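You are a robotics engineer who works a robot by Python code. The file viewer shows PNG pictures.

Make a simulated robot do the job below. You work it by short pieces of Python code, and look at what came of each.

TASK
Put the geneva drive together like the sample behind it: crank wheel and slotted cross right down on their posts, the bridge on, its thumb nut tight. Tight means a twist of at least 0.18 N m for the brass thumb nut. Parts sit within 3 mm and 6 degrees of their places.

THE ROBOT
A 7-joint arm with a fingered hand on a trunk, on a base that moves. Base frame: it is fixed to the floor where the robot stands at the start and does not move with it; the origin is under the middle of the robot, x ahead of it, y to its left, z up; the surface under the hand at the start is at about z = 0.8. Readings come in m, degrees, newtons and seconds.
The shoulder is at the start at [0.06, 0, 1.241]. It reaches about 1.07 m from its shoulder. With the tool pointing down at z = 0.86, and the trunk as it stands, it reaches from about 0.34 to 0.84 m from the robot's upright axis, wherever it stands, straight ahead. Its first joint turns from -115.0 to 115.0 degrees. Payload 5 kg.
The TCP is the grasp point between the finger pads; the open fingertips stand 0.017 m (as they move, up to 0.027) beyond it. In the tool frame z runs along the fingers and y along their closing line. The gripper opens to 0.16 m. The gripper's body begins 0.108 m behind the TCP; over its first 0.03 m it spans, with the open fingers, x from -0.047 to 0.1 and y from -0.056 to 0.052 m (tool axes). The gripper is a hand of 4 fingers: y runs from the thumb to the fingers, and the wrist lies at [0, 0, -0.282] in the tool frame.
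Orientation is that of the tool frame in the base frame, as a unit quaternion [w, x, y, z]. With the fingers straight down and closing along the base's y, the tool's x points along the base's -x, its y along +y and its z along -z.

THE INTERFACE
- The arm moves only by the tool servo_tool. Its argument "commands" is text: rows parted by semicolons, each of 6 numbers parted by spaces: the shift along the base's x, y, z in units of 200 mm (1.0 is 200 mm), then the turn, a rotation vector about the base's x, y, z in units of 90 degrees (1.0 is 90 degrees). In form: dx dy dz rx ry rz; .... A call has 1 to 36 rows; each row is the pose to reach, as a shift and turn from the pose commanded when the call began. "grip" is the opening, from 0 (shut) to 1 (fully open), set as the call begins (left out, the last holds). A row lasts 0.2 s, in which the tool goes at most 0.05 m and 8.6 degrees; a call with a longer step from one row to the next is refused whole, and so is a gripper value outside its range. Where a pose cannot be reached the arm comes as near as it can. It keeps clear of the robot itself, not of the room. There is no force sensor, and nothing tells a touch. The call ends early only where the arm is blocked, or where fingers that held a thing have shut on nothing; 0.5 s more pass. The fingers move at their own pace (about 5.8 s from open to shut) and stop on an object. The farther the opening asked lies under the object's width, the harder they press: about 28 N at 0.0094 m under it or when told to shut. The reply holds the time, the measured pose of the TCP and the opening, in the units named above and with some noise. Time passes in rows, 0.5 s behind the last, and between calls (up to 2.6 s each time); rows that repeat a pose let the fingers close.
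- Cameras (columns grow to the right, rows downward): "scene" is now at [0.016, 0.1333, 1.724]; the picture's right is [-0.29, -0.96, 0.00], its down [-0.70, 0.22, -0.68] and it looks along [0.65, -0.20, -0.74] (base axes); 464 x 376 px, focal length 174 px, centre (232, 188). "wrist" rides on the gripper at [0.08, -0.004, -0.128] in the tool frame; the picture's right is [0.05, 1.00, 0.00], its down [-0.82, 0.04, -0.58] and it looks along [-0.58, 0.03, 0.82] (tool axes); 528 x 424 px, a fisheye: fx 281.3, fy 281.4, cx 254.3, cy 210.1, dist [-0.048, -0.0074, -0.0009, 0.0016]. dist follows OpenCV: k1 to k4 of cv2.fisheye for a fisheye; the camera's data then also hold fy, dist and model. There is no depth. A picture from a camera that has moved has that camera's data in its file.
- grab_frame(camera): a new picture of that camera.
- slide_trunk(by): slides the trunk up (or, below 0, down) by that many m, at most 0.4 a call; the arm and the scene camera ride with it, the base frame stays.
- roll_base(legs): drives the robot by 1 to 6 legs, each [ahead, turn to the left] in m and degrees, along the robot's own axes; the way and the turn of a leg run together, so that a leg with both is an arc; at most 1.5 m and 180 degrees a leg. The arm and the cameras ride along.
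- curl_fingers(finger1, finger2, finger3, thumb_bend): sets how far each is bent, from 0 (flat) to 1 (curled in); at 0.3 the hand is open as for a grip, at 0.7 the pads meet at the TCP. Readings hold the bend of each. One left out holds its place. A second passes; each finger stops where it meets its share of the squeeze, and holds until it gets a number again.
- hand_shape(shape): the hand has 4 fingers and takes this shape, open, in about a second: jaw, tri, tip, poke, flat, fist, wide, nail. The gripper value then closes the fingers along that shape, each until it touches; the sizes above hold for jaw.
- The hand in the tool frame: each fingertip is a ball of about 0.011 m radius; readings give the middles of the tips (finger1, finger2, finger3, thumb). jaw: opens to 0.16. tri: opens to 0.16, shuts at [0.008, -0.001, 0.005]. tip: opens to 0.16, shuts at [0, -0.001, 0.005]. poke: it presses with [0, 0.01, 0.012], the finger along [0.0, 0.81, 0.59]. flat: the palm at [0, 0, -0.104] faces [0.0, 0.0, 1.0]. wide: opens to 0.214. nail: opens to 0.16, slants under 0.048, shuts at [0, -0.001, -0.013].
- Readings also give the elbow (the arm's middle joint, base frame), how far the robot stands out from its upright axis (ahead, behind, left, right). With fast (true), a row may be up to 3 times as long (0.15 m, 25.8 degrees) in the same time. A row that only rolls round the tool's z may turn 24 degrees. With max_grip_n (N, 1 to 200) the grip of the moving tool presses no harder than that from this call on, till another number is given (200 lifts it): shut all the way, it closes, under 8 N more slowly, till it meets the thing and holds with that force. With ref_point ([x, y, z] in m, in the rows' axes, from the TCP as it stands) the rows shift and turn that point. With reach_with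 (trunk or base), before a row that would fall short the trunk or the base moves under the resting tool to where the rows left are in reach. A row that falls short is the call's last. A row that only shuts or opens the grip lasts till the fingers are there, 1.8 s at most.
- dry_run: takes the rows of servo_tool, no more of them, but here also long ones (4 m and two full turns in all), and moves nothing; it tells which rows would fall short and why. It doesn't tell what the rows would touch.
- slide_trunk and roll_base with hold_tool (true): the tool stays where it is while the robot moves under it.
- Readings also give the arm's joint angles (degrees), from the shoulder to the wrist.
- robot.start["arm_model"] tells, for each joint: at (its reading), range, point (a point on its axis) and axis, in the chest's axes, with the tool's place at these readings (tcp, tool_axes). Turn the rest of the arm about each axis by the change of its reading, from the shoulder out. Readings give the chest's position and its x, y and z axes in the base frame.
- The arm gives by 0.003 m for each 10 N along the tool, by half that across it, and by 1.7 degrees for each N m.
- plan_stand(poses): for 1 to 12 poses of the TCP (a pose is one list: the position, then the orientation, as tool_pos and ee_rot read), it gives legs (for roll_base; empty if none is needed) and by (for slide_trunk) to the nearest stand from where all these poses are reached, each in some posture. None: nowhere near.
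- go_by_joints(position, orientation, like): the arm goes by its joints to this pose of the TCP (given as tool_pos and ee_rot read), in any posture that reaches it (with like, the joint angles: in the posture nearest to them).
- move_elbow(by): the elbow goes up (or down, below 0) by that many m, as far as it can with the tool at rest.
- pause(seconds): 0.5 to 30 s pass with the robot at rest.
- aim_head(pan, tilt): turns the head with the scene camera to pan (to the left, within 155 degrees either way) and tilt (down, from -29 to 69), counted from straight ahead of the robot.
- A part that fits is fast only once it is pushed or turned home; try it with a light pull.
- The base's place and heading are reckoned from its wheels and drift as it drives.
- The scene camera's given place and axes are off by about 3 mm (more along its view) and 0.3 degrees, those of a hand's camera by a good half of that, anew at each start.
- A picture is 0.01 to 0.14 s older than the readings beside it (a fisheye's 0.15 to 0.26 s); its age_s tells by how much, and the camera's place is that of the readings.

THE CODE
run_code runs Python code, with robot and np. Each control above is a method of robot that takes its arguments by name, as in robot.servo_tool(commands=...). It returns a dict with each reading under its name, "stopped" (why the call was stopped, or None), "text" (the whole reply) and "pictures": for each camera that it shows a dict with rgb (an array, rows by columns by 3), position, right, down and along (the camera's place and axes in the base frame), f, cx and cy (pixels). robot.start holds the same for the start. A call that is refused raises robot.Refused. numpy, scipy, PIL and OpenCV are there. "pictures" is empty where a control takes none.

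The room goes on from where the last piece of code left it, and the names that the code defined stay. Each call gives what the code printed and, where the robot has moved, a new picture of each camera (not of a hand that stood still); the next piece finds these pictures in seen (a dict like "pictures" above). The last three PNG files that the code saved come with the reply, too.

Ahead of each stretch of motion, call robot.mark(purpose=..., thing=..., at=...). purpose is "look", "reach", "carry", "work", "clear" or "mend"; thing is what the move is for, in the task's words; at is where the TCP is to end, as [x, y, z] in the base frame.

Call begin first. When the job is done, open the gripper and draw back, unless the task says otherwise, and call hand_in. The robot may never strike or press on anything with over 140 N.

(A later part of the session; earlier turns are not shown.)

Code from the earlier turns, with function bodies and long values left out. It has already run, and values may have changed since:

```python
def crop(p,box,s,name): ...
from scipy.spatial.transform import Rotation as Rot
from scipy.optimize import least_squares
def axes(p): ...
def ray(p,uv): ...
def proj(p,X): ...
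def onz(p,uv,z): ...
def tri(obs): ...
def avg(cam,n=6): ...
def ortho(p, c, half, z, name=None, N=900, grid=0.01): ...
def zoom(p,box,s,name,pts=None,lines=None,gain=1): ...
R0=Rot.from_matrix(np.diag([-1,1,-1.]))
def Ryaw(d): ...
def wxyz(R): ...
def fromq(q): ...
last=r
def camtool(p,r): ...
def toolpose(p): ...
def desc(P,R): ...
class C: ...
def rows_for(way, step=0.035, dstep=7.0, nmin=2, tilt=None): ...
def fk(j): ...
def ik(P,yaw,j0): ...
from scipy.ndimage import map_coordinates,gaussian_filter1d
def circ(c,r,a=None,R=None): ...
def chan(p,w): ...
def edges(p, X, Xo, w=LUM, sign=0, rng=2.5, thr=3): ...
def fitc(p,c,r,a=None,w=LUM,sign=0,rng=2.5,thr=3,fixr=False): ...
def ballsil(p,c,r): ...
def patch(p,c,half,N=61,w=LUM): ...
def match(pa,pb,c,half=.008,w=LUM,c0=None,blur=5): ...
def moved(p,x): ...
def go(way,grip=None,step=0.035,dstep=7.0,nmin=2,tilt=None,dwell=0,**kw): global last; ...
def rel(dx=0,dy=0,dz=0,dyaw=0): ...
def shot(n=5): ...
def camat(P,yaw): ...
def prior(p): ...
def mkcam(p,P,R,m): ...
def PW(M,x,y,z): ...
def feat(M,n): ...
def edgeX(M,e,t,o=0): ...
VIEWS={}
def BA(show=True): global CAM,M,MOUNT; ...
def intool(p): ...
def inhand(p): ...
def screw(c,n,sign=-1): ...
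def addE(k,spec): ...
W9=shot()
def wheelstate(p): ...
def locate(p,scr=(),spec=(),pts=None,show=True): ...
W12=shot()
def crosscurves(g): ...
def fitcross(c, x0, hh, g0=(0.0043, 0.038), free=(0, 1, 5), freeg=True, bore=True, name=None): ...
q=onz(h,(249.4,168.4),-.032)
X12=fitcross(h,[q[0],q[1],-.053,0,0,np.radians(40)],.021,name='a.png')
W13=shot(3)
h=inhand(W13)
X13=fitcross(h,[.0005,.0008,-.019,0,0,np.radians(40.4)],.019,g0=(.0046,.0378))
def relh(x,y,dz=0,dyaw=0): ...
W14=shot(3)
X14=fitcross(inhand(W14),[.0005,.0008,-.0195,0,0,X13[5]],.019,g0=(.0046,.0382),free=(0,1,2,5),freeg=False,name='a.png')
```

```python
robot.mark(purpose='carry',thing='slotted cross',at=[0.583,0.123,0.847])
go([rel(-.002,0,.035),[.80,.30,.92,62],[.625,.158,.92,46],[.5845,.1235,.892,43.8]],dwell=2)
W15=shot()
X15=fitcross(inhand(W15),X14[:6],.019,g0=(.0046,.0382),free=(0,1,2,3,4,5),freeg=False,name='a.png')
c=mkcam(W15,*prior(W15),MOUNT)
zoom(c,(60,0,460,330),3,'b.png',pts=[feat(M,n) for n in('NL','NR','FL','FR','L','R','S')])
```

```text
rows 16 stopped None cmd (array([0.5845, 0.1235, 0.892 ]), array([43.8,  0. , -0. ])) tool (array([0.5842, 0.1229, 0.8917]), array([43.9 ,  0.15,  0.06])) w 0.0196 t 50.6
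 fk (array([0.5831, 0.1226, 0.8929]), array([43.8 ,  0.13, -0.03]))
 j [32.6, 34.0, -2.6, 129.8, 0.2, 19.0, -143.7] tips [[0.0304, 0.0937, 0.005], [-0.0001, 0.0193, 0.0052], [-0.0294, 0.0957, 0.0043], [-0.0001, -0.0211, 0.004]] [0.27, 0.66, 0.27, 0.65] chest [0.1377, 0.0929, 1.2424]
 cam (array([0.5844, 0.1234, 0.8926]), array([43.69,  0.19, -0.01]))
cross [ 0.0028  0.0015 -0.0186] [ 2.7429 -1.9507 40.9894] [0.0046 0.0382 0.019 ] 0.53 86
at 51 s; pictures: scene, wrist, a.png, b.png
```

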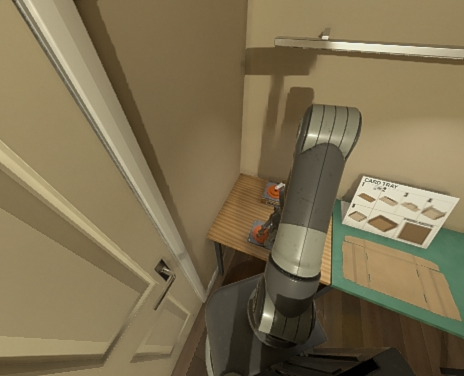

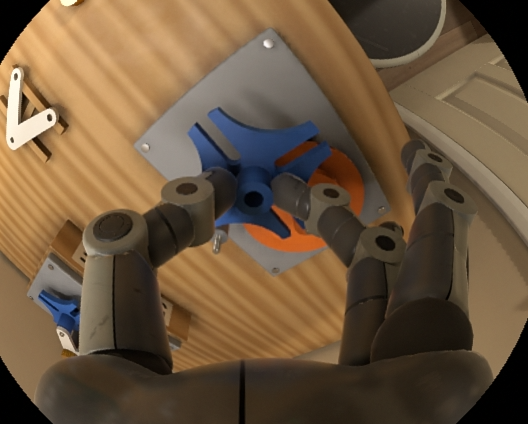

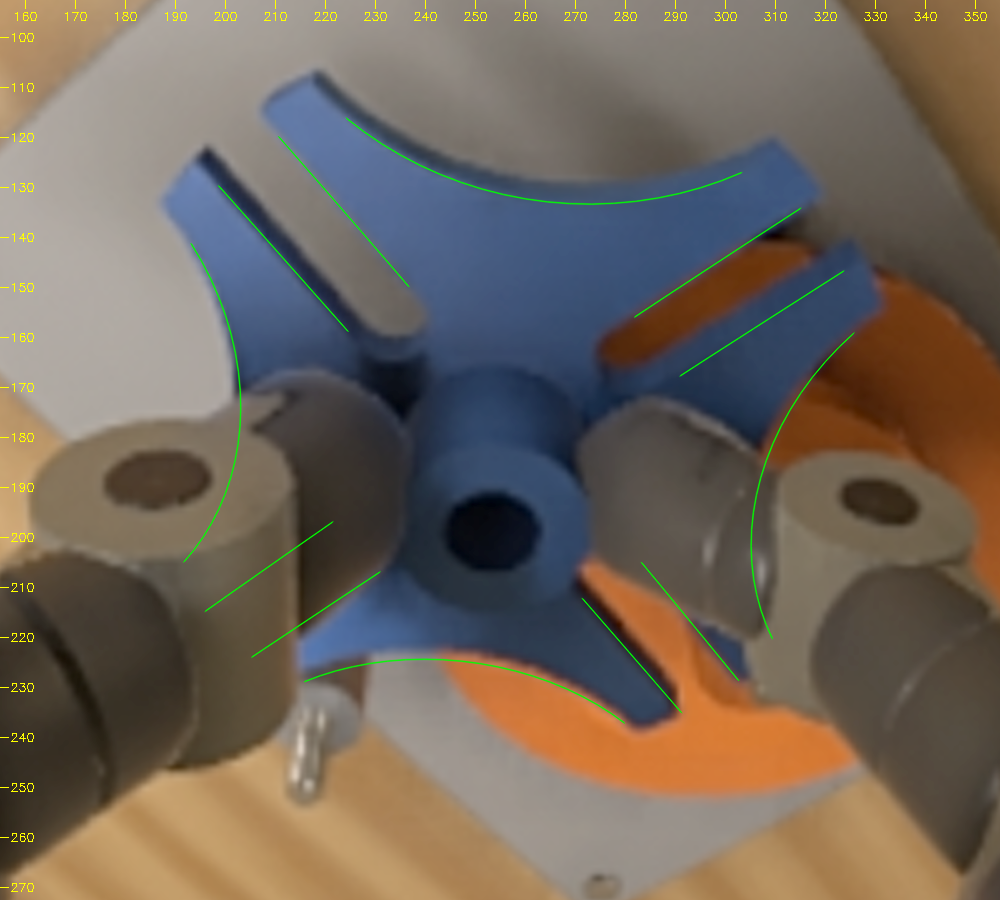

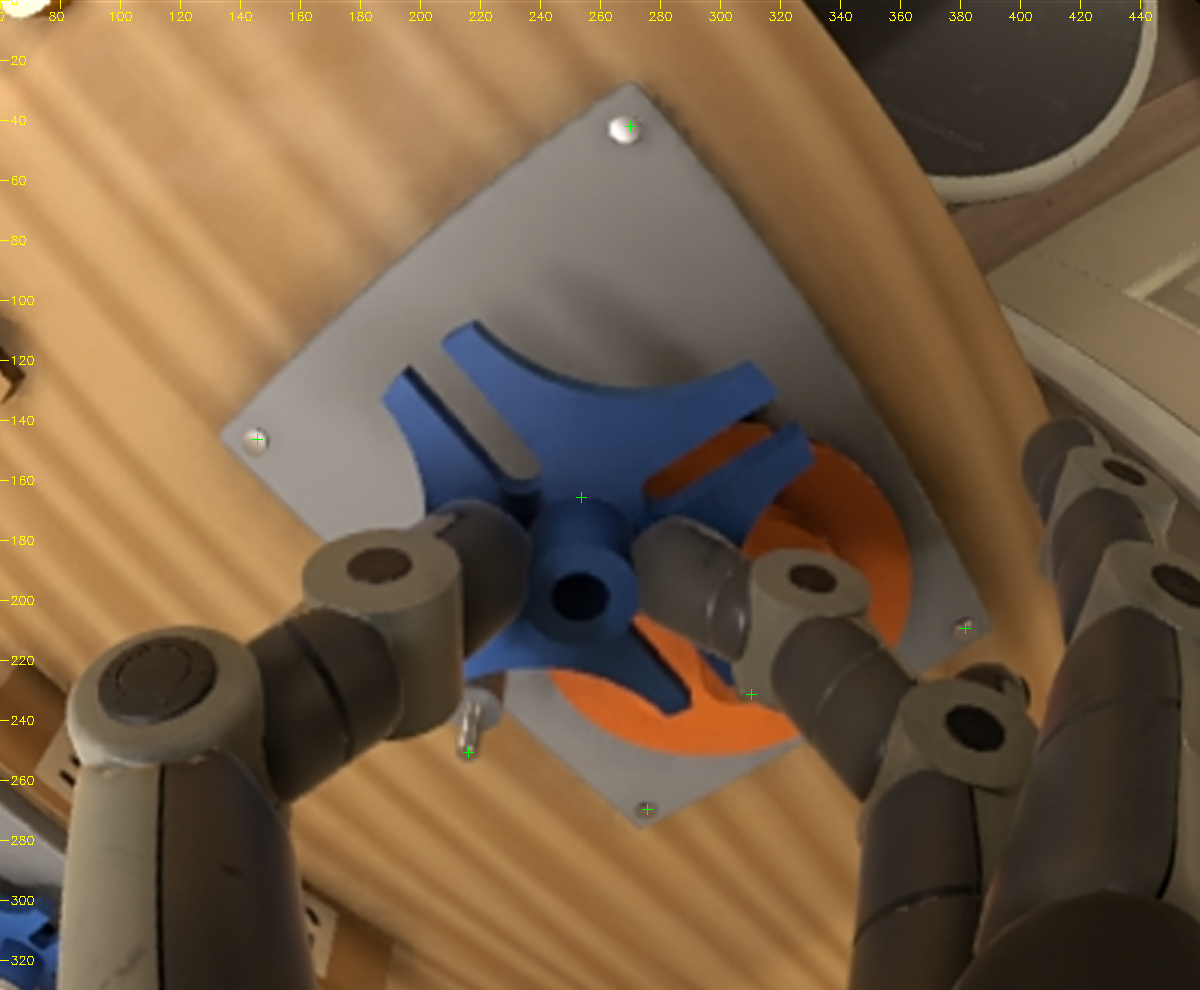

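```python
def cedges(p,X,Xo,rng,isobj):
    rgb=p['rgb'].astype(float);u=proj(p,X);t=np.gradient(u,axis=0);n=np.stack([t[:,1],-t[:,0]],1);n/=np.linalg.norm(n,axis=1)[:,None]
    n*=np.sign(((proj(p,Xo)-u)*n).sum(1))[:,None]
    s=np.arange(-rng-2,rng+2.01,.1);q=u[:,None]+n[:,None]*s[None,:,None]
    v=np.stack([map_coordinates(rgb[...,k],[q[...,1],q[...,0]],order=1,mode='nearest') for k in range(3)],-1)
    ob=isobj(v);out=u.copy();ok=np.zeros(len(u),bool)
    for i in range(len(u)):
        ks=np.where(ob[i,19:-21]&~ob[i,20:-20])[0]+20
        if len(ks)!=1 or not ob[i,0]: continue
        k=ks[0];a=v[i,k-19];b=v[i,k+19];d=b-a
        if np.linalg.norm(d)<25: continue
        al=((v[i,k-19:k+20]-a)@d)/(d@d);out[i]=u[i]+n[i]*(s[k+19]-np.clip(al,0,1).mean()*3.8);ok[i]=True
    return out,n,ok
isblue=lambda v:v[...,2]>v[...,0]+2
TX=lambda x,X:x[:3]+(Rot.from_rotvec([x[3],x[4],0])*Rot.from_euler('z',x[5])).apply(X)
def fitcross2(c,x,idx,name=None):
    x=np.array(x,float)
    for it in range(4):
        E=[]
        for X,Xo in crosscurves(x[6:8]):
            vis=((TX(x,Xo)-TX(x,X))*(c['position']-TX(x,X))).sum(1)>0;dz=np.outer(vis,[0,0,-1.])
            E.append((dz,)+cedges(c,TX(x,X+dz*x[9]),TX(x,Xo+dz*x[9]),[3,2,1.5,1.5][it],isblue))
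        bb=proj(c,fitc(c,TX(x,np.array([0,0,x[8]])),.0052,w=(0,0,1),sign=1,rng=4)[0])
        def f(y):
            z=x.copy();z[idx]=y
            r=[((proj(c,TX(z,X+dz*z[9]))-u)*n).sum(1)[ok] for (X,_),(dz,u,n,ok) in zip(crosscurves(z[6:8]),E)]
            return np.concatenate(r+[4*(proj(c,TX(z,np.array([0,0,z[8]])))-bb)])
        s=least_squares(f,x[idx],x_scale=1e-3,loss='soft_l1',f_scale=.4);x[idx]=s.x
    print('cross',x[:3],np.degrees(x[3:6]),x[6:],np.std(s.fun).round(2),len(s.fun));return x
Y12=fitcross2(inhand(W12),np.r_[X12,.0065],[0,1,2,5,6,7,8,9])
Y13=fitcross2(inhand(W13),np.r_[X13,.0065],[0,1,2,5,6,7,8,9])
g=(Y12[6:]+Y13[6:])/2
Y14=fitcross2(inhand(W14),np.r_[X14[:6],g],[0,1,2,3,4,5])
Y15=fitcross2(inhand(W15),np.r_[X15[:6],g],[0,1,2,3,4,5])
SP15=[('R',-.06,.06),('N',-.09,.09),('F',-.095,-.07),('F',.03,.09),('L',.02,.065)]
VIEWS['W15']=locate(W15,('NL','FL','FR','NR'),SP15,pts={'S':(215.7,251.3)})
VIEWS['W10']['pts'].update(L=(253.8,205),R=(218.8,286),S=(329.6,284));VIEWS['W9']['pts'].update(R=(222.2,256),S=(321.5,252.4))
m0=MOUNT.copy();BA()
Y14=fitcross2(inhand(W14),Y14,[0,1,2,3,4,5]);Y15=fitcross2(inhand(W15),Y15,[0,1,2,3,4,5])
v=VIEWS['W15'];Rh=v['R']*R0.inv();print('post in hand',Rh.inv().apply(feat(M,'R')-v['P']),desc(v['P'],v['R']))
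```

```text
cross [ 0.0006 -0.0022 -0.0513] [ 0.      0.     40.4021] [0.0046 0.0382 0.0187 0.0063] 0.2 144
cross [ 0.0003  0.0012 -0.0219] [ 0.      0.     40.3886] [0.0047 0.038  0.019  0.0065] 0.52 123
cross [ 0.0021  0.0004 -0.0184] [ 0.373   0.2052 41.1561] [0.0046 0.0381 0.0188 0.0064] 0.16 109
cross [ 0.0021  0.0009 -0.0185] [ 1.0534  0.5828 40.2299] [0.0046 0.0381 0.0188 0.0064] 0.27 107
loc (array([0.5831, 0.1231, 0.8922]), array([43.62,  0.15,  0.03])) {'S': [-0.3, 0.3], 'NL': [-0.4, -0.6], 'FL': [-0.2, 0.5], 'FR': [0.3, 0.5], 'NR': [0.5, -0.0]} [('R', 0.13), ('N', 0.02), ('F', -0.11), ('F', -0.05), ('L', 0.04)]
W0 [0.9 0.8 0.6] [-0.12  0.18  0.  ] {'NR': [-0.2, -0.6], 'NL': [-0.0, -0.1], 'FL': [0.2, 0.1], 'FR': [-0.1, 0.2], 'S': [0.1, 0.1], 'R': [-0.1, -0.2], 'L': [1.2, 0.4]} [('F', np.float64(-0.22)), ('F', np.float64(-0.09)), ('L', np.float64(-0.09)), ('R', np.float64(0.04)), ('N', np.float64(-0.35))]
W1 [-0.3 -0.3 -1. ] [-0.04  0.14 -0.09] {'NL': [0.4, 0.3], 'FL': [0.4, 0.1], 'FR': [0.2, -0.3], 'S': [0.1, 0.8], 'R': [-0.1, -0.0], 'L': [-0.1, -0.1]} [('F', np.float64(-0.14)), ('L', np.float64(-0.25)), ('R', np.float64(0.05))]
W7 [0.1 0.5 0.3] [-0.08 -0.03  0.3 ] {'NL': [0.1, -0.1], 'NR': [-0.3, -0.0], 'FR': [0.5, 0.2], 'S': [0.1, -0.2], 'R': [0.1, -0.1], 'L': [0.0, -0.2], 'pil': [-0.1, -0.1], 'col': [0.1, 0.1], 'L0': [-0.3, 0.2]} [('F', np.float64(0.13)), ('R', np.float64(0.01)), ('N', np.float64(-0.0))]
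W8 [ 0.8  0.7 -0.1] [ 0.01 -0.03 -0.05] {'NL': [0.3, -0.0], 'FL': [-0.2, -0.4], 'FR': [0.1, -0.1]} [('F', np.float64(0.21)), ('F', np.float64(-0.06)), ('R', np.float64(0.06)), ('L', np.float64(-0.08)), ('N', np.float64(0.07))]
W9 [-0.5 -0.8 -0.8] [-0.06 -0.01 -0.04] {'NL': [0.0, 0.2], 'FL': [-0.5, -0.1], 'FR': [0.3, 0.2], 'R': [0.0, -0.2], 'S': [-0.1, 0.0]} [('F', np.float64(0.09)), ('F', np.float64(-0.05)), ('R', np.float64(0.0)), ('L', np.float64(0.02)), ('N', np.float64(0.02))]
W10 [-0.3 -0.2  0.5] [ 0.   -0.02 -0.01] {'NL': [0.2, 0.2], 'FL': [-0.8, -0.2], 'FR': [0.7, 0.4], 'L': [0.0, 0.0], 'R': [0.0, 0.1], 'S': [-0.3, -0.1]} [('F', np.float64(0.13)), ('F', np.float64(0.01)), ('R', np.float64(-0.11)), ('L', np.float64(0.25)), ('L', np.float64(-0.17)), ('N', np.float64(0.14))]
W15 [-0.1 -0.2  0.2] [-0.   -0.04 -0.06] {'S': [-0.3, 0.2], 'NL': [-0.3, -0.4], 'FL': [-0.1, 0.5], 'FR': [0.1, 0.3], 'NR': [0.3, -0.2]} [('R', np.float64(0.06)), ('N', np.float64(-0.05)), ('F', np.float64(-0.09)), ('F', np.float64(-0.09)), ('L', np.float64(0.04))]
{'cx': 0.5947, 'cy': 0.1604, 'phi': -0.0835, 'zt': 0.8103, 'zs': 0.8132, 'a': 0.0747, 'b': 0.1023, 'sa': 0.0648, 'sb': 0.0924, 'Lx': -0.007, 'Ly': 0.0327, 'Rx': -0.0069, 'Ry': -0.0372, 'zp': 0.8581, 'Sx': 0.0569, 'Sy': -0.0026, 'zS': 0.8667, 'zpil': 0.8486, 'zcol': 0.8218}
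mount [ 0.0985  1.3522 -0.0058] [ 0.085  -0.1434 -0.014 ]
L [0.5905 0.1935 0.8581] R [0.5847 0.1238 0.8581] S [0.6512 0.153  0.8667]
cross [ 0.0028  0.0007 -0.0182] [ 0.349   0.091  41.1543] [0.0046 0.0381 0.0188 0.0064] 0.16 109
cross [ 0.0028  0.0013 -0.0183] [ 1.0298  0.4732 40.2294] [0.0046 0.0381 0.0188 0.0064] 0.27 107
post in hand [ 0.001   0.0002 -0.0343] (array([0.5842, 0.123 , 0.8924]), array([43.73,  0.13,  0.02]))
at 51 s; pictures: none, as the robot has not moved
```

```python
go([relh(-.0016,-.0010,-.005,1.2),relh(-.0016,-.0010,-.015,1.2)],step=.005,dwell=1)
W16=shot();Y16=fitcross2(inhand(W16),Y15,[0,1,2,3,4,5])
SP16=[('R',-.06,.06),('N',-.09,.07),('F',-.095,-.075),('F',.04,.09),('L',.03,.065)]
v=VIEWS['W16']=locate(W16,('NL','FL','FR','NR'),SP16);Rh=v['R']*R0.inv();print('post in hand',Rh.inv().apply(feat(M,'R')-v['P']))
```

```text
rows 4 stopped None cmd (array([0.584 , 0.1217, 0.877 ]), array([45.,  0., -0.])) tool (array([0.5847, 0.1214, 0.8764]), array([44.92,  0.15,  0.06])) w 0.0196 t 51.9
 fk (array([0.5825, 0.1215, 0.8775]), array([44.94,  0.25, -0.01]))
 j [33.4, 36.4, -1.9, 129.3, 0.1, 16.9, -143.9] tips [[0.0304, 0.0937, 0.005], [-0.0001, 0.0193, 0.0052], [-0.0294, 0.0957, 0.0043], [-0.0001, -0.0211, 0.004]] [0.27, 0.66, 0.27, 0.65] chest [0.1377, 0.0931, 1.2424]
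 cam (array([0.5842, 0.1218, 0.8766]), array([44.69,  0.25,  0.01]))
cross [ 0.0027  0.0012 -0.0183] [ 0.7435  0.8418 40.0189] [0.0046 0.0381 0.0188 0.0064] 0.29 100
loc (array([0.5841, 0.1204, 0.8778]), array([44.74,  0.26,  0.01])) {'NL': [-0.4, 1.8], 'FL': [0.7, 0.8], 'FR': [0.0, 0.3], 'NR': [0.3, -0.3]} [('R', 0.17), ('N', -0.11), ('F', -0.03), ('F', -0.13), ('L', -0.12)]
post in hand [ 0.0029  0.0019 -0.0198]
at 52 s; pictures: scene, wrist
```

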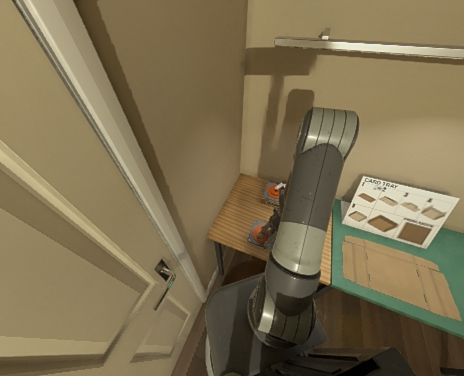

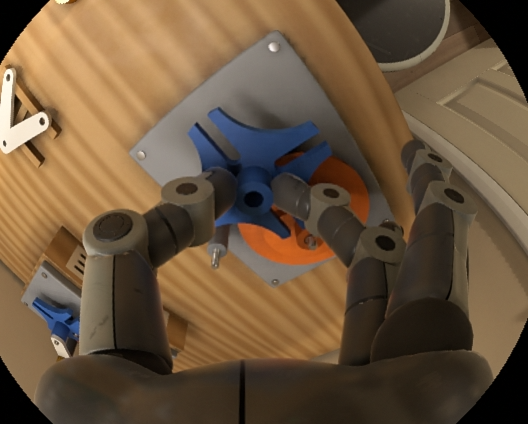

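```python
r=go([relh(.0002,.0005,-.003,.4),relh(.0002,.0005,-.011,.4)],step=.005)
W17=shot(3);Y17=fitcross2(inhand(W17),Y16,[0,1,2,3,4,5])
if prior(W17)[0][2]-C.p[2]<.002 and Y17[2]-Y16[2]<.001:
    go([rel(0,0,-.0205)],step=.005,dwell=1)
    W18=shot();Y18=fitcross2(inhand(W18),Y17,[0,1,2,3,4,5])
    v=VIEWS['W18']=locate(W18,('FL','FR','NR'),[('R',-.06,.06),('N',-.09,.04),('F',-.095,-.08),('F',.04,.09),('L',.03,.065)]);Rh=v['R']*R0.inv();print('post in hand',Rh.inv().apply(feat(M,'R')-v['P']))
    zoom(v['cam'],(170,100,390,300),5,'a.png',pts=[feat(M,n) for n in('L','R','S')],gain=1.3)
```

```text
rows 3 stopped None cmd (array([0.5838, 0.1222, 0.866 ]), array([45.4,  0. , -0. ])) tool (array([0.5839, 0.1225, 0.8669]), array([45.43,  0.36, -0.03])) w 0.0196 t 52.8
 fk (array([0.5824, 0.122 , 0.8666]), array([45.34,  0.26, -0.03]))
 j [33.6, 38.1, -1.6, 128.9, 0.2, 15.4, -143.6] tips [[0.0304, 0.0937, 0.005], [-0.0001, 0.0193, 0.0052], [-0.0294, 0.0957, 0.0043], [-0.0001, -0.0211, 0.004]] [0.27, 0.66, 0.27, 0.65] chest [0.1379, 0.0931, 1.2424]
 cam (array([0.5834, 0.1223, 0.8659]), array([45.24,  0.16, -0.06]))
cross [ 0.0026  0.0011 -0.0182] [ 0.7108  0.8654 40.0071] [0.0046 0.0381 0.0188 0.0064] 0.27 92
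rows 5 stopped None cmd (array([0.5838, 0.1222, 0.8455]), array([45.4,  0. , -0. ])) tool (array([0.5835, 0.1223, 0.846 ]), array([45.43,  0.06, -0.15])) w 0.0206 t 54.5
 fk (array([0.5833, 0.122 , 0.8474]), array([45.4 ,  0.06, -0.13]))
 j [33.8, 41.1, -1.3, 128.1, 0.6, 12.6, -142.6] tips [[0.0304, 0.0937, 0.005], [-0.0001, 0.0173, 0.0045], [-0.0294, 0.0957, 0.0043], [-0.0001, -0.0198, 0.003]] [0.27, 0.67, 0.27, 0.65] chest [0.1374, 0.093, 1.2424]
 cam (array([0.5845, 0.1225, 0.8484]), array([45.19,  0.13, -0.1 ]))
cross [ 0.0023  0.001  -0.0171] [ 1.8967  1.9055 39.5706] [0.0046 0.0381 0.0188 0.0064] 0.83 65
loc (array([0.5838, 0.121 , 0.8471]), array([45.29,  0.08, -0.12])) {'FL': [0.5, 0.8], 'FR': [-0.1, 0.2], 'NR': [0.3, 0.0]} [('R', 0.16), ('N', -0.13), ('F', -0.08), ('F', -0.01), ('L', -0.11)]
post in hand [0.0027 0.0013 0.0109]
at 54 s; pictures: scene, wrist, a.png
```

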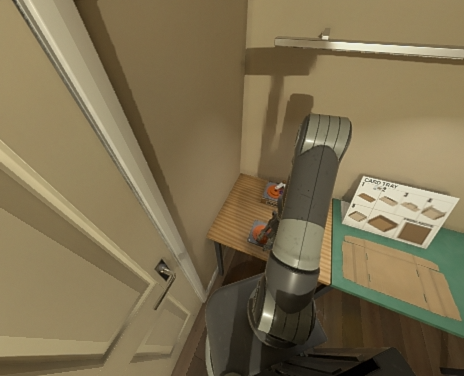

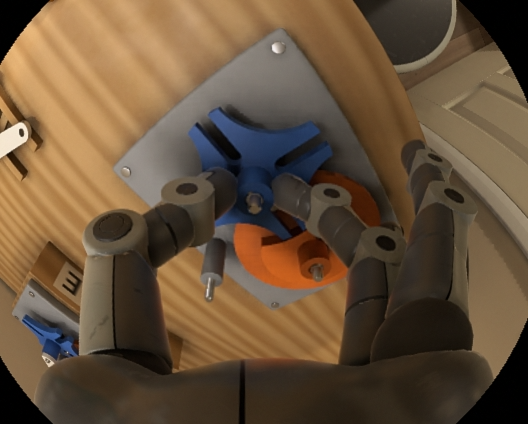

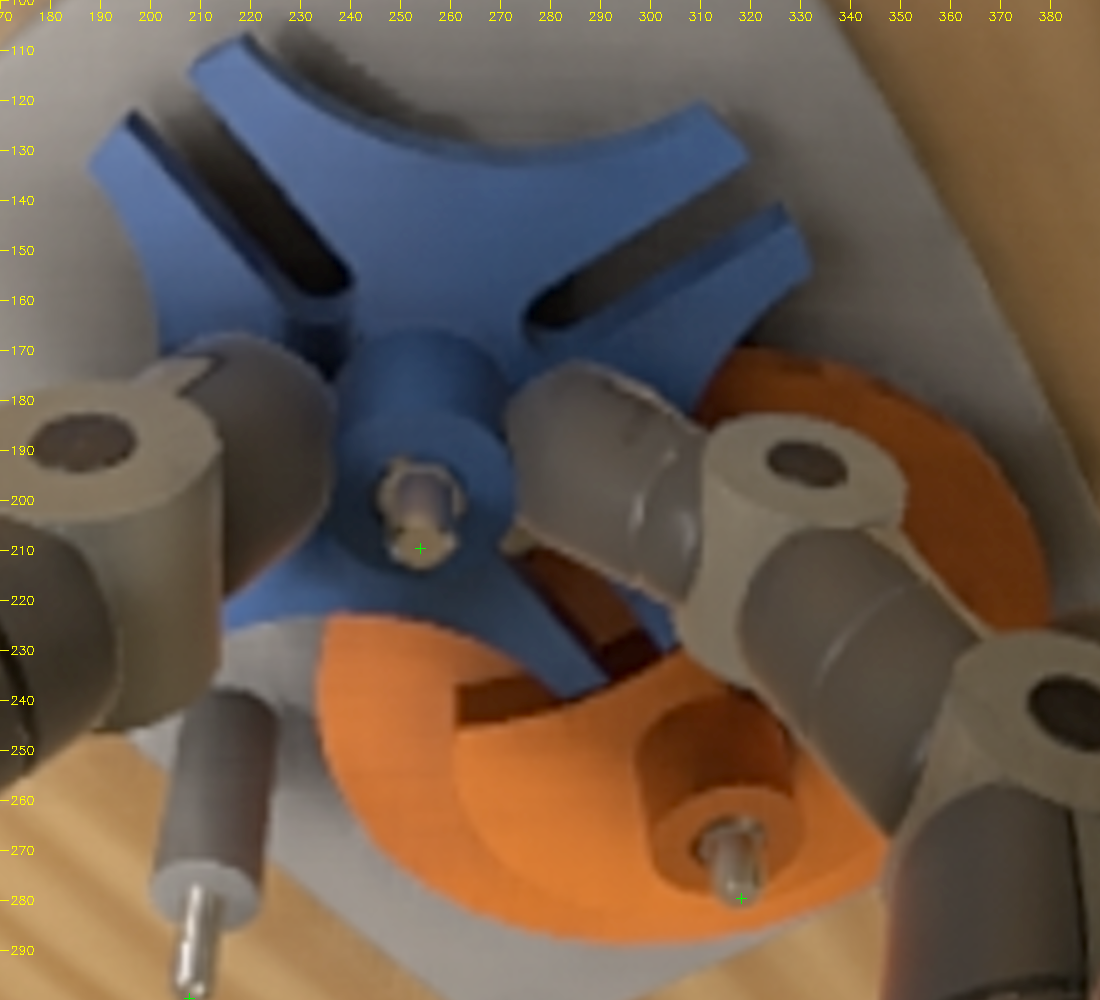

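```python
cams={k:v['cam'] for k,v in VIEWS.items()}
BP={}
for n,a,b,r0 in [('A',(184.9,207),(124,136.9),.003),('L',(204.6,178.2),(142.4,101),.0037),('R',(165.3,174.4),(105.1,100.8),.0037),('nut',(167.3,118.5),(108.8,42.7),.003)]:
    X,_=tri([(cams['W0'],a),(cams['W1'],b)]);ob=[]
    for k in ['W0','W1','W15','W16','W8','W9','W7']:
        if n=='nut' and k in('W15','W16'):continue
        if k=='W7' and n=='A':continue
        f=fitc(cams[k],X,r0,sign=1,rng=2.5);ob.append((cams[k],proj(cams[k],f[0])));print(' ',k,round(f[1]*1000,2),end='')
    BP[n],res=tri(ob);print('\n',n,BP[n],res)
print([np.linalg.norm(BP[a]-BP[b]) for a,b in('AL','AR','LR')],[np.linalg.norm((feat(M,a)-feat(M,b))[:2]) for a,b in('SL','SR','LR')])
ortho(cams['W15'],(.715,-.075),.065,BP['A'][2],'a.png',1040,.01)
zoom(W9,(180,300,340,365),7,'b.png')
zoom(W15,(0,50,80,175),8,'c.png')
```

```text
W0 2.91  W1 2.77  W15 3.32  W16 3.17  W8 3.34  W9 3.29
 A [ 0.7556 -0.0762  0.815 ] [array([-0.3, -0.4]), array([ 0.3, -0. ]), array([-0.1,  0. ]), array([-0.1,  0.1]), array([0.2, 0.1]), array([-0. , -0.1])]
  W0 3.06  W1 3.58  W15 3.66  W16 3.66  W8 3.12  W9 3.26  W7 3.19
 L [ 0.6947 -0.036   0.815 ] [array([ 0. , -0.2]), array([ 0.3, -0.1]), array([-0. , -0.1]), array([-0.2, -0. ]), array([-0. , -0.1]), array([0. , 0.1]), array([0.2, 0.1])]
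  W0 3.27  W1 3.2  W15 3.66  W16 3.57  W8 3.24  W9 3.17  W7 3.2
 R [ 0.6888 -0.1057  0.815 ] [array([ 0. , -0.3]), array([ 0.3, -0. ]), array([-0.2, -0.1]), array([-0.2, -0. ]), array([-0.2,  0.1]), array([ 0.1, -0.2]), array([0.3, 0.1])]
  W0 2.39  W1 2.8  W8 2.95  W9 2.9  W7 3.03
 nut [ 0.5886 -0.0949  0.8123] [array([-0. , -0.3]), array([0.1, 0. ]), array([-0.1,  0.1]), array([ 0.2, -0. ]), array([0. , 0.2])]
[np.float64(0.07297156980632943), np.float64(0.07302390019712732), np.float64(0.06994926732997281)] [np.float64(0.07297767697044912), np.float64(0.07258169547764336), np.float64(0.06994013410008461)]
at 54 s; pictures: a.png, b.png, c.png
```

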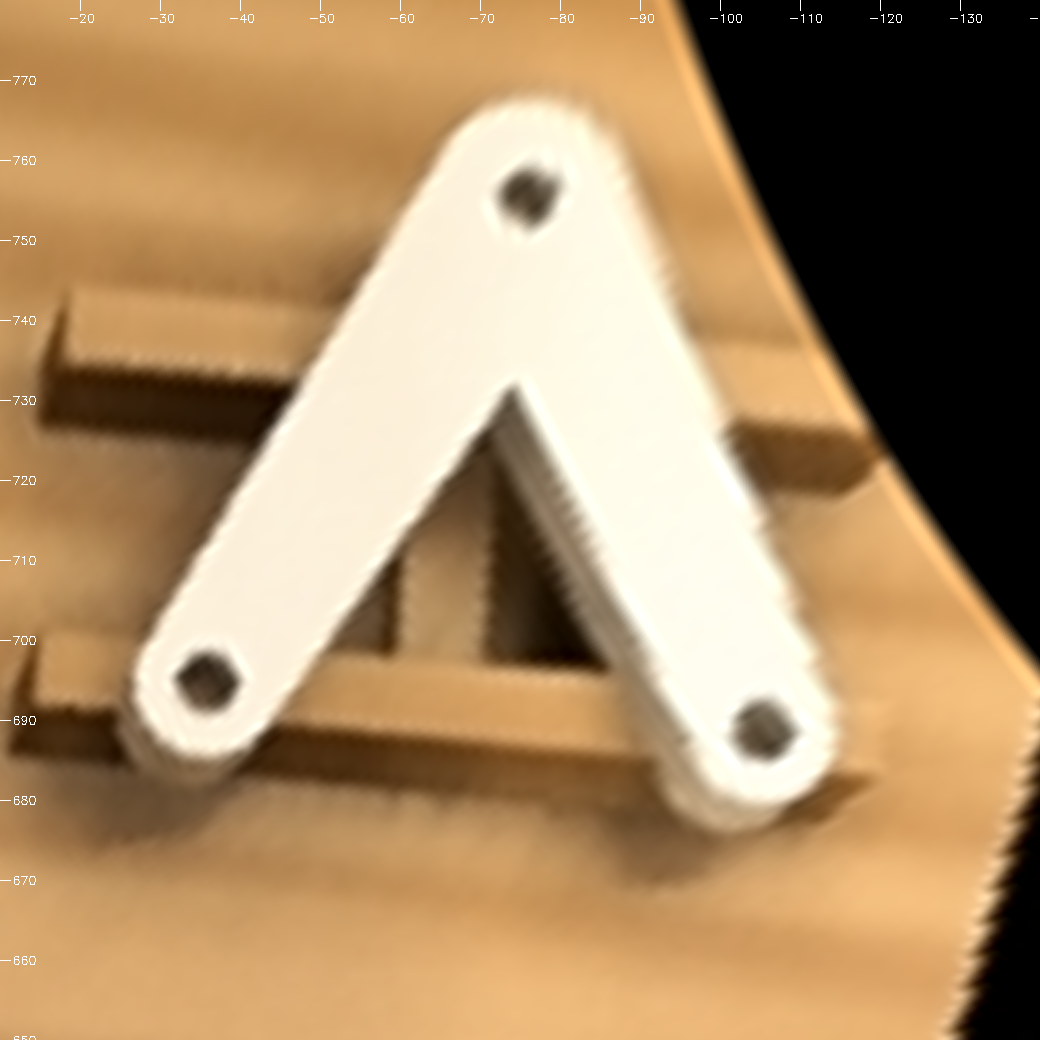

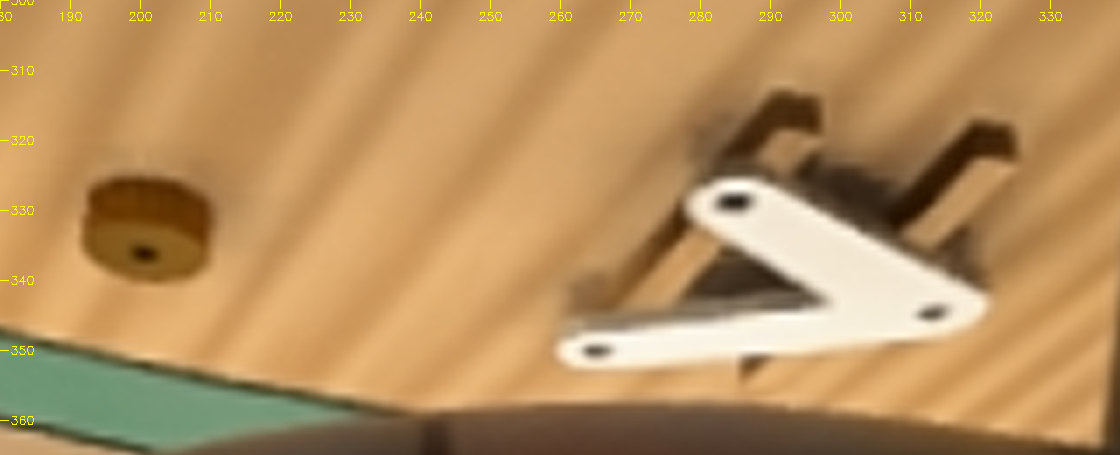

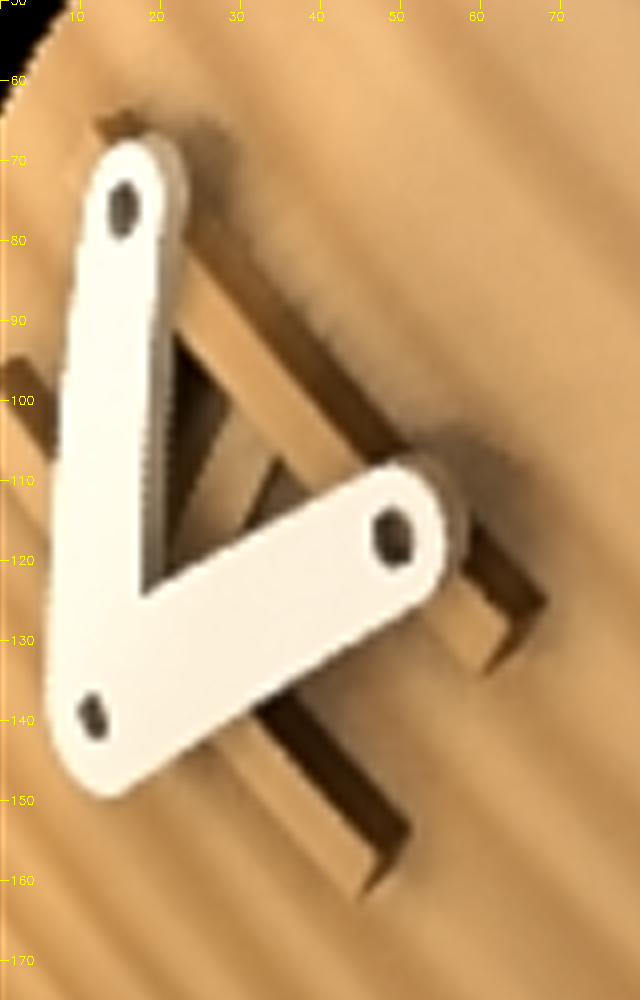

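```python
robot.mark(purpose='clear',thing='slotted cross',at=[0.584,0.122,0.89])
go([rel(0,0,.0008)],nmin=1,grip=0.22,dwell=2)
print(last['grip_width'])
if last['grip_width']>0.03:
    robot.mark(purpose='reach',thing='bridge',at=[0.7225,-0.09,0.818])
    go([rel(0,0,.042),[.63,.05,.915,5],[.712,-.078,.885,-58],[.7225,-.0895,.845,-66.2]],grip=0.68,dwell=2)
    W19=shot()
    zoom(W19,(110,40,400,260),4,'a.png')
```

```text
rows 1 stopped None cmd (array([0.5838, 0.1222, 0.8463]), array([45.4,  0. , -0. ])) tool (array([0.5832, 0.1226, 0.846 ]), array([45.54,  0.26,  0.02])) w 0.0294 t 56.4
 fk (array([0.5817, 0.1226, 0.8467]), array([45.35,  0.33,  0.02]))
 j [34.0, 41.2, -1.1, 128.1, 0.6, 12.8, -142.7] tips [[0.0299, 0.1145, -0.0078], [0.0, 0.018, 0.0029], [-0.0302, 0.1146, -0.0056], [0.0002, -0.0224, 0.001]] [0.11, 0.67, 0.11, 0.63] chest [0.1375, 0.0932, 1.2424]
0.0294
at 56 s; pictures: scene, wrist
```

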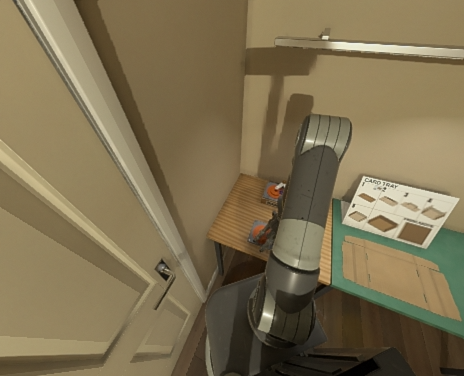

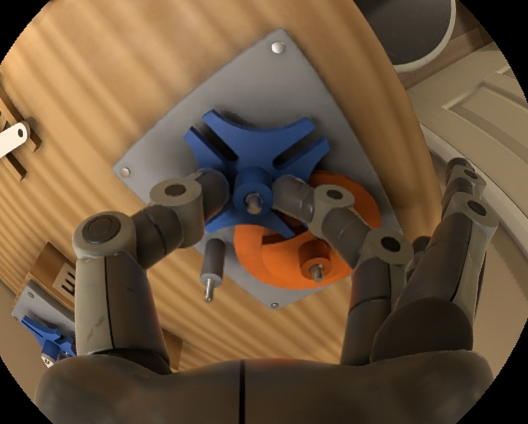

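```python
W19=shot();x=Y17.copy();x[5]+=np.radians(5);Y19=fitcross2(inhand(W19),x,[0,1,5])
print(np.degrees(Y19[5])+45.3,90+np.degrees(M['phi']))
zoom(W19,(170,100,390,300),5,'a.png',gain=1.3)
v=locate(W19,('FL','FR','NR'),[('R',-.06,.06),('N',-.09,.04),('F',-.095,-.08),('F',.04,.09),('L',.03,.065)])
ortho(v['cam'],(.59,.16),.1,.829,'b.png',1000,.01)
ortho(cams['W1'],(.89,.135),.1,.877,'c.png',1000,.01)
```

```text
cam (array([0.5827, 0.1243, 0.8464]), array([45.35,  0.25, -0.01]))
cross [ 0.0032  0.0012 -0.0182] [ 0.7108  0.8654 43.6766] [0.0046 0.0381 0.0188 0.0064] 0.41 62
88.97664144915157 85.21463452132397
loc (array([0.5837, 0.1212, 0.8464]), array([45.36,  0.21, -0.02])) {'FL': [0.6, 1.1], 'FR': [-0.1, 0.3], 'NR': [0.3, 0.1]} [('R', 0.14), ('N', -0.03), ('F', -0.12), ('F', 0.09), ('L', -0.2)]
at 56 s; pictures: a.png, b.png, c.png
```

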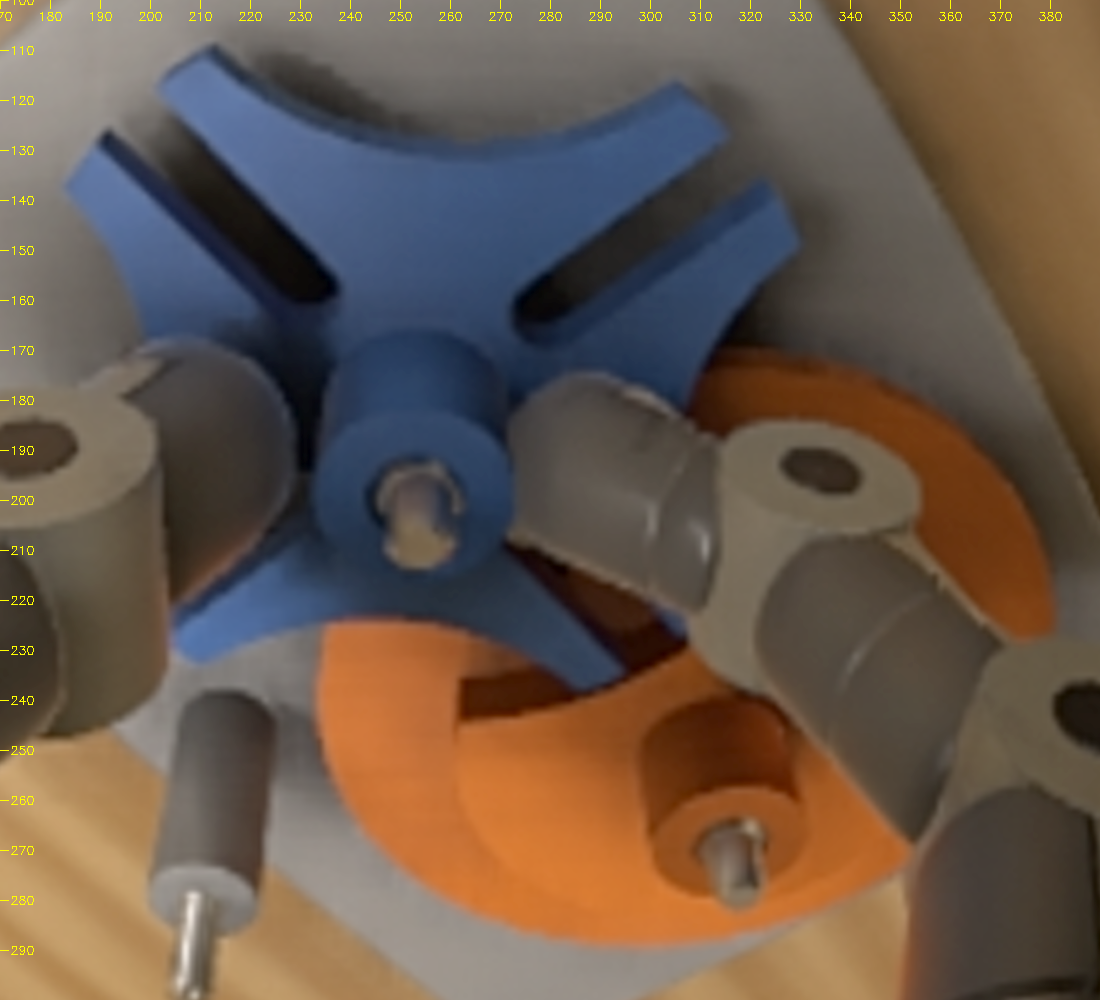

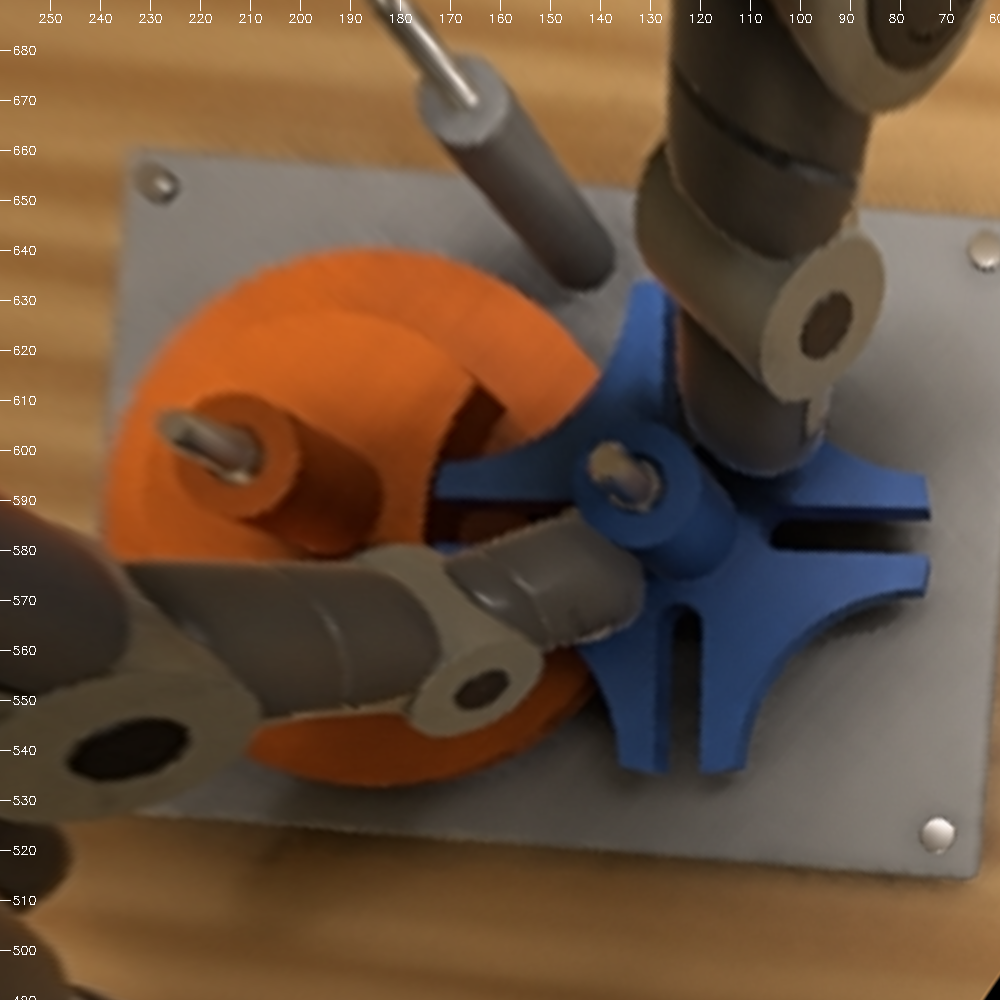

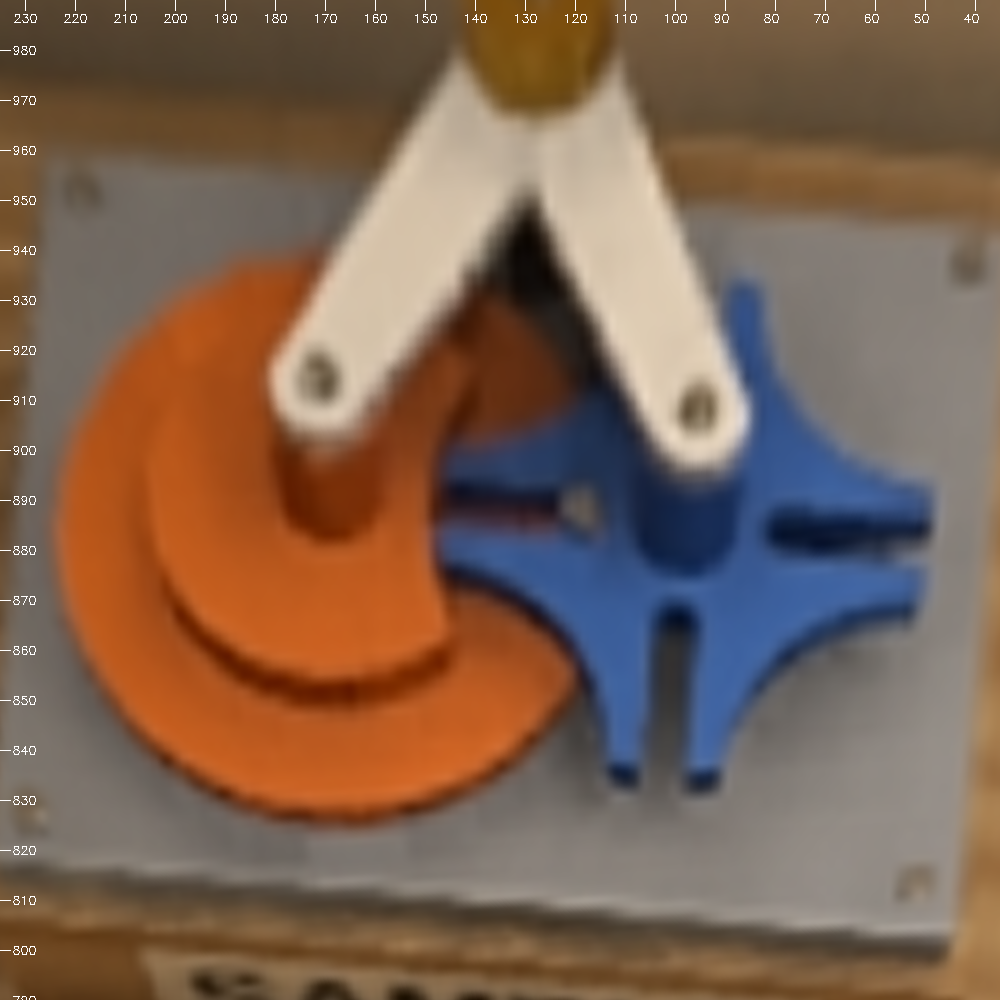

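```python
go([rel(0,0,.0003,-2.5),rel(0,0,.008,-2.5)],step=.004,dstep=2)
W20=shot();x=Y17.copy();x[5]+=np.radians(3);x[2]-=.0078;x[3:5]=0;Y20=fitcross2(inhand(W20),x,[0,1,5])
print(np.degrees(Y20[5])+desc(*prior(W20))[1][0],90+np.degrees(M['phi']))
v=locate(W20,('FL','FR','NR'),[('R',-.06,.06),('N',-.09,.04),('F',-.095,-.08),('F',.04,.09),('L',.03,.065)])
ortho(v['cam'],(.59,.16),.1,.829,'b.png',1000,.01)
```

```text
rows 4 stopped None cmd (array([0.5838, 0.1222, 0.8543]), array([42.9,  0. , -0. ])) tool (array([0.5839, 0.1237, 0.8536]), array([43.07,  0.3 ,  0.13])) w 0.0356 t 57.7
 fk (array([0.5834, 0.123 , 0.8547]), array([43.22,  0.18,  0.06]))
 j [33.7, 40.0, -1.4, 128.3, 1.1, 13.8, -141.5] tips [[0.0306, 0.1256, -0.0151], [0.0004, 0.0272, 0.0059], [-0.0301, 0.1243, -0.0144], [0.0008, -0.0307, 0.0042]] [0.01, 0.61, 0.03, 0.61] chest [0.1378, 0.0931, 1.2424]
 cam (array([0.5847, 0.1223, 0.8545]), array([42.96,  0.11, -0.04]))
cross [ 0.0025  0.0013 -0.026 ] [ 0.      0.     45.1785] [0.0046 0.0381 0.0188 0.0064] 0.52 58
88.18849820171529 85.21463452132397
loc (array([0.5841, 0.1214, 0.8545]), array([43.07,  0.16,  0.03])) {'FL': [0.7, 1.0], 'FR': [-0.0, 0.3], 'NR': [0.3, -0.1]} [('R', 0.13), ('N', -0.09), ('F', -0.07), ('F', 0.02), ('L', -0.15)]
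at 58 s; pictures: scene, wrist, b.png
```

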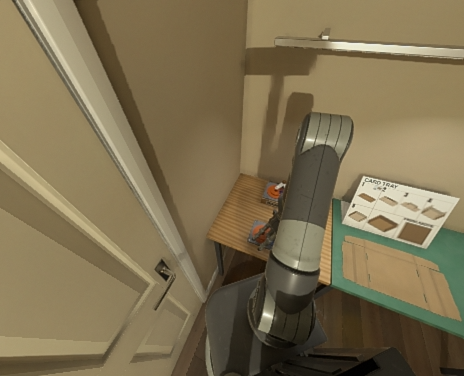

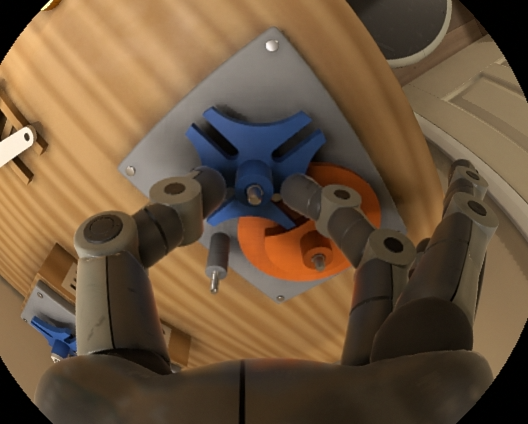

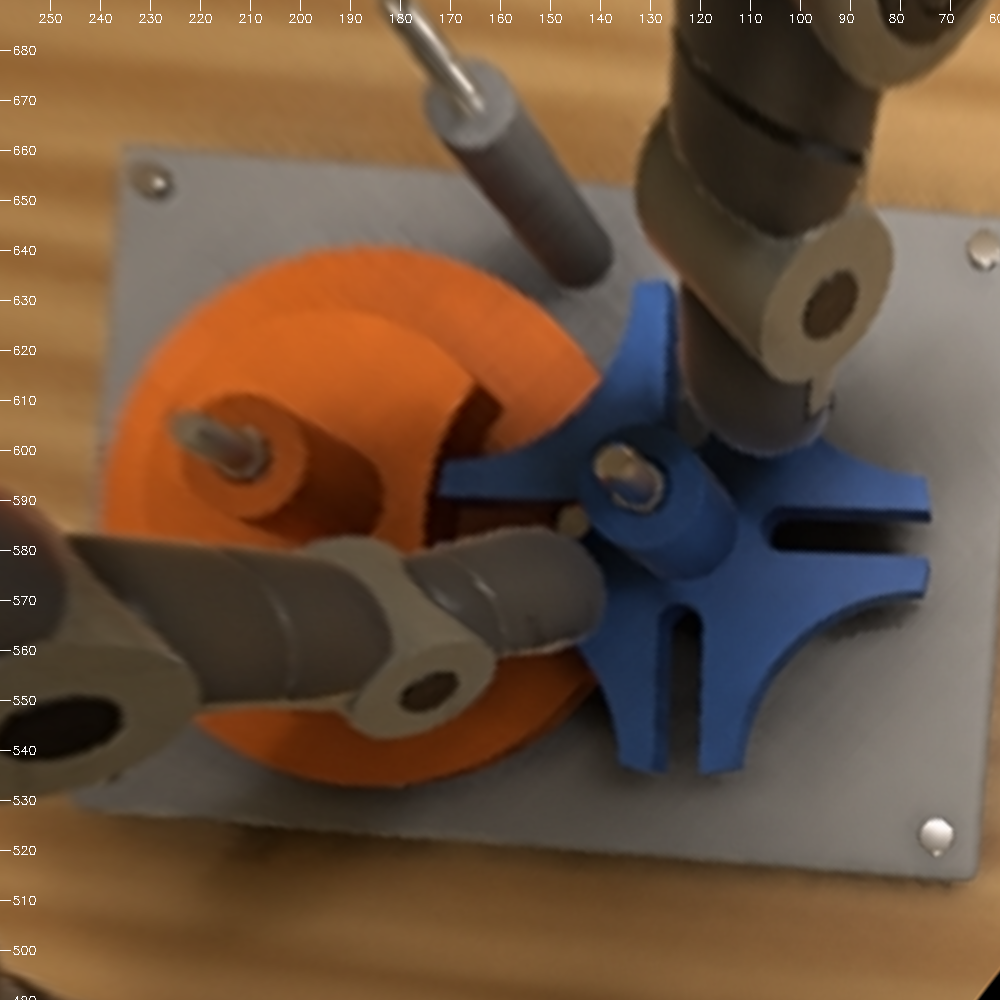

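```python
robot.mark(purpose='reach',thing='bridge',at=[0.7225,-0.09,0.818])
go([rel(0,0,.034),[.63,.05,.915,5],[.712,-.078,.885,-58],[.7225,-.0895,.842,-66.2]],grip=0.68,dwell=2)
W21=shot()
h=inhand(W21);c=mkcam(W21,*prior(W21),MOUNT)
BM=np.array([[0,.0365,0],[0,-.0365,0],[-.0614,-.0029,0]]) # A,R,L in hand-like frame
def holes(c,guess,rng=4):
    out=[]
    for g_ in guess:
        f=fitc(c,g_,.0036,sign=1,rng=rng,thr=8);out.append(proj(c,f[0]));print('  r',round(f[1]*1000,2),f[2:],end='')
    print();return np.array(out)
U=holes(c,[BP[k] for k in 'ARL'])
def fitbridge(h,U,x0,idx):
    x=np.array(x0,float)
    def f(y):
        z=x.copy();z[idx]=y;return (proj(h,TX(z,BM))-U).ravel()
    s=least_squares(f,x[idx],x_scale=1e-3);x[idx]=s.x;print('bridge',x[:3],np.degrees(x[3:]),s.fun.round(2));return x
B21=fitbridge(h,U,[0,0,-.027,0,0,0],[0,1,2,5])
zoom(W21,(110,40,400,260),4,'a.png')
```

```text
rows 23 stopped None cmd (array([ 0.7225, -0.0895,  0.842 ]), array([-66.2,   0. ,  -0. ])) tool (array([ 0.7227, -0.0898,  0.8424]), array([-65.76,   0.13,   0.22])) w 0.1081 t 62.8
 fk (array([ 0.7216, -0.09  ,  0.8424]), array([-65.77,   0.13,   0.36]))
 j [36.2, 58.4, -27.7, 93.9, 28.6, 44.6, -86.6] tips [[0.0306, 0.1256, -0.0151], [-0.0005, 0.065, 0.0067], [-0.0301, 0.1237, -0.0151], [0.0001, -0.0661, 0.0038]] [0.01, 0.43, 0.02, 0.43] chest [0.1378, 0.0931, 1.242]
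 cam (array([ 0.7221, -0.0904,  0.8413]), array([-65.89,   0.16,   0.27]))
  r 3.51 (0.15, 72)  r 3.78 (0.11, 72)  r 3.85 (0.14, 72)
bridge [ 0.0017  0.0003 -0.0269] [ 0.      0.     -0.1775] [-0.04 -0.02  0.01  0.05  0.03 -0.03]
at 63 s; pictures: scene, wrist, a.png
```

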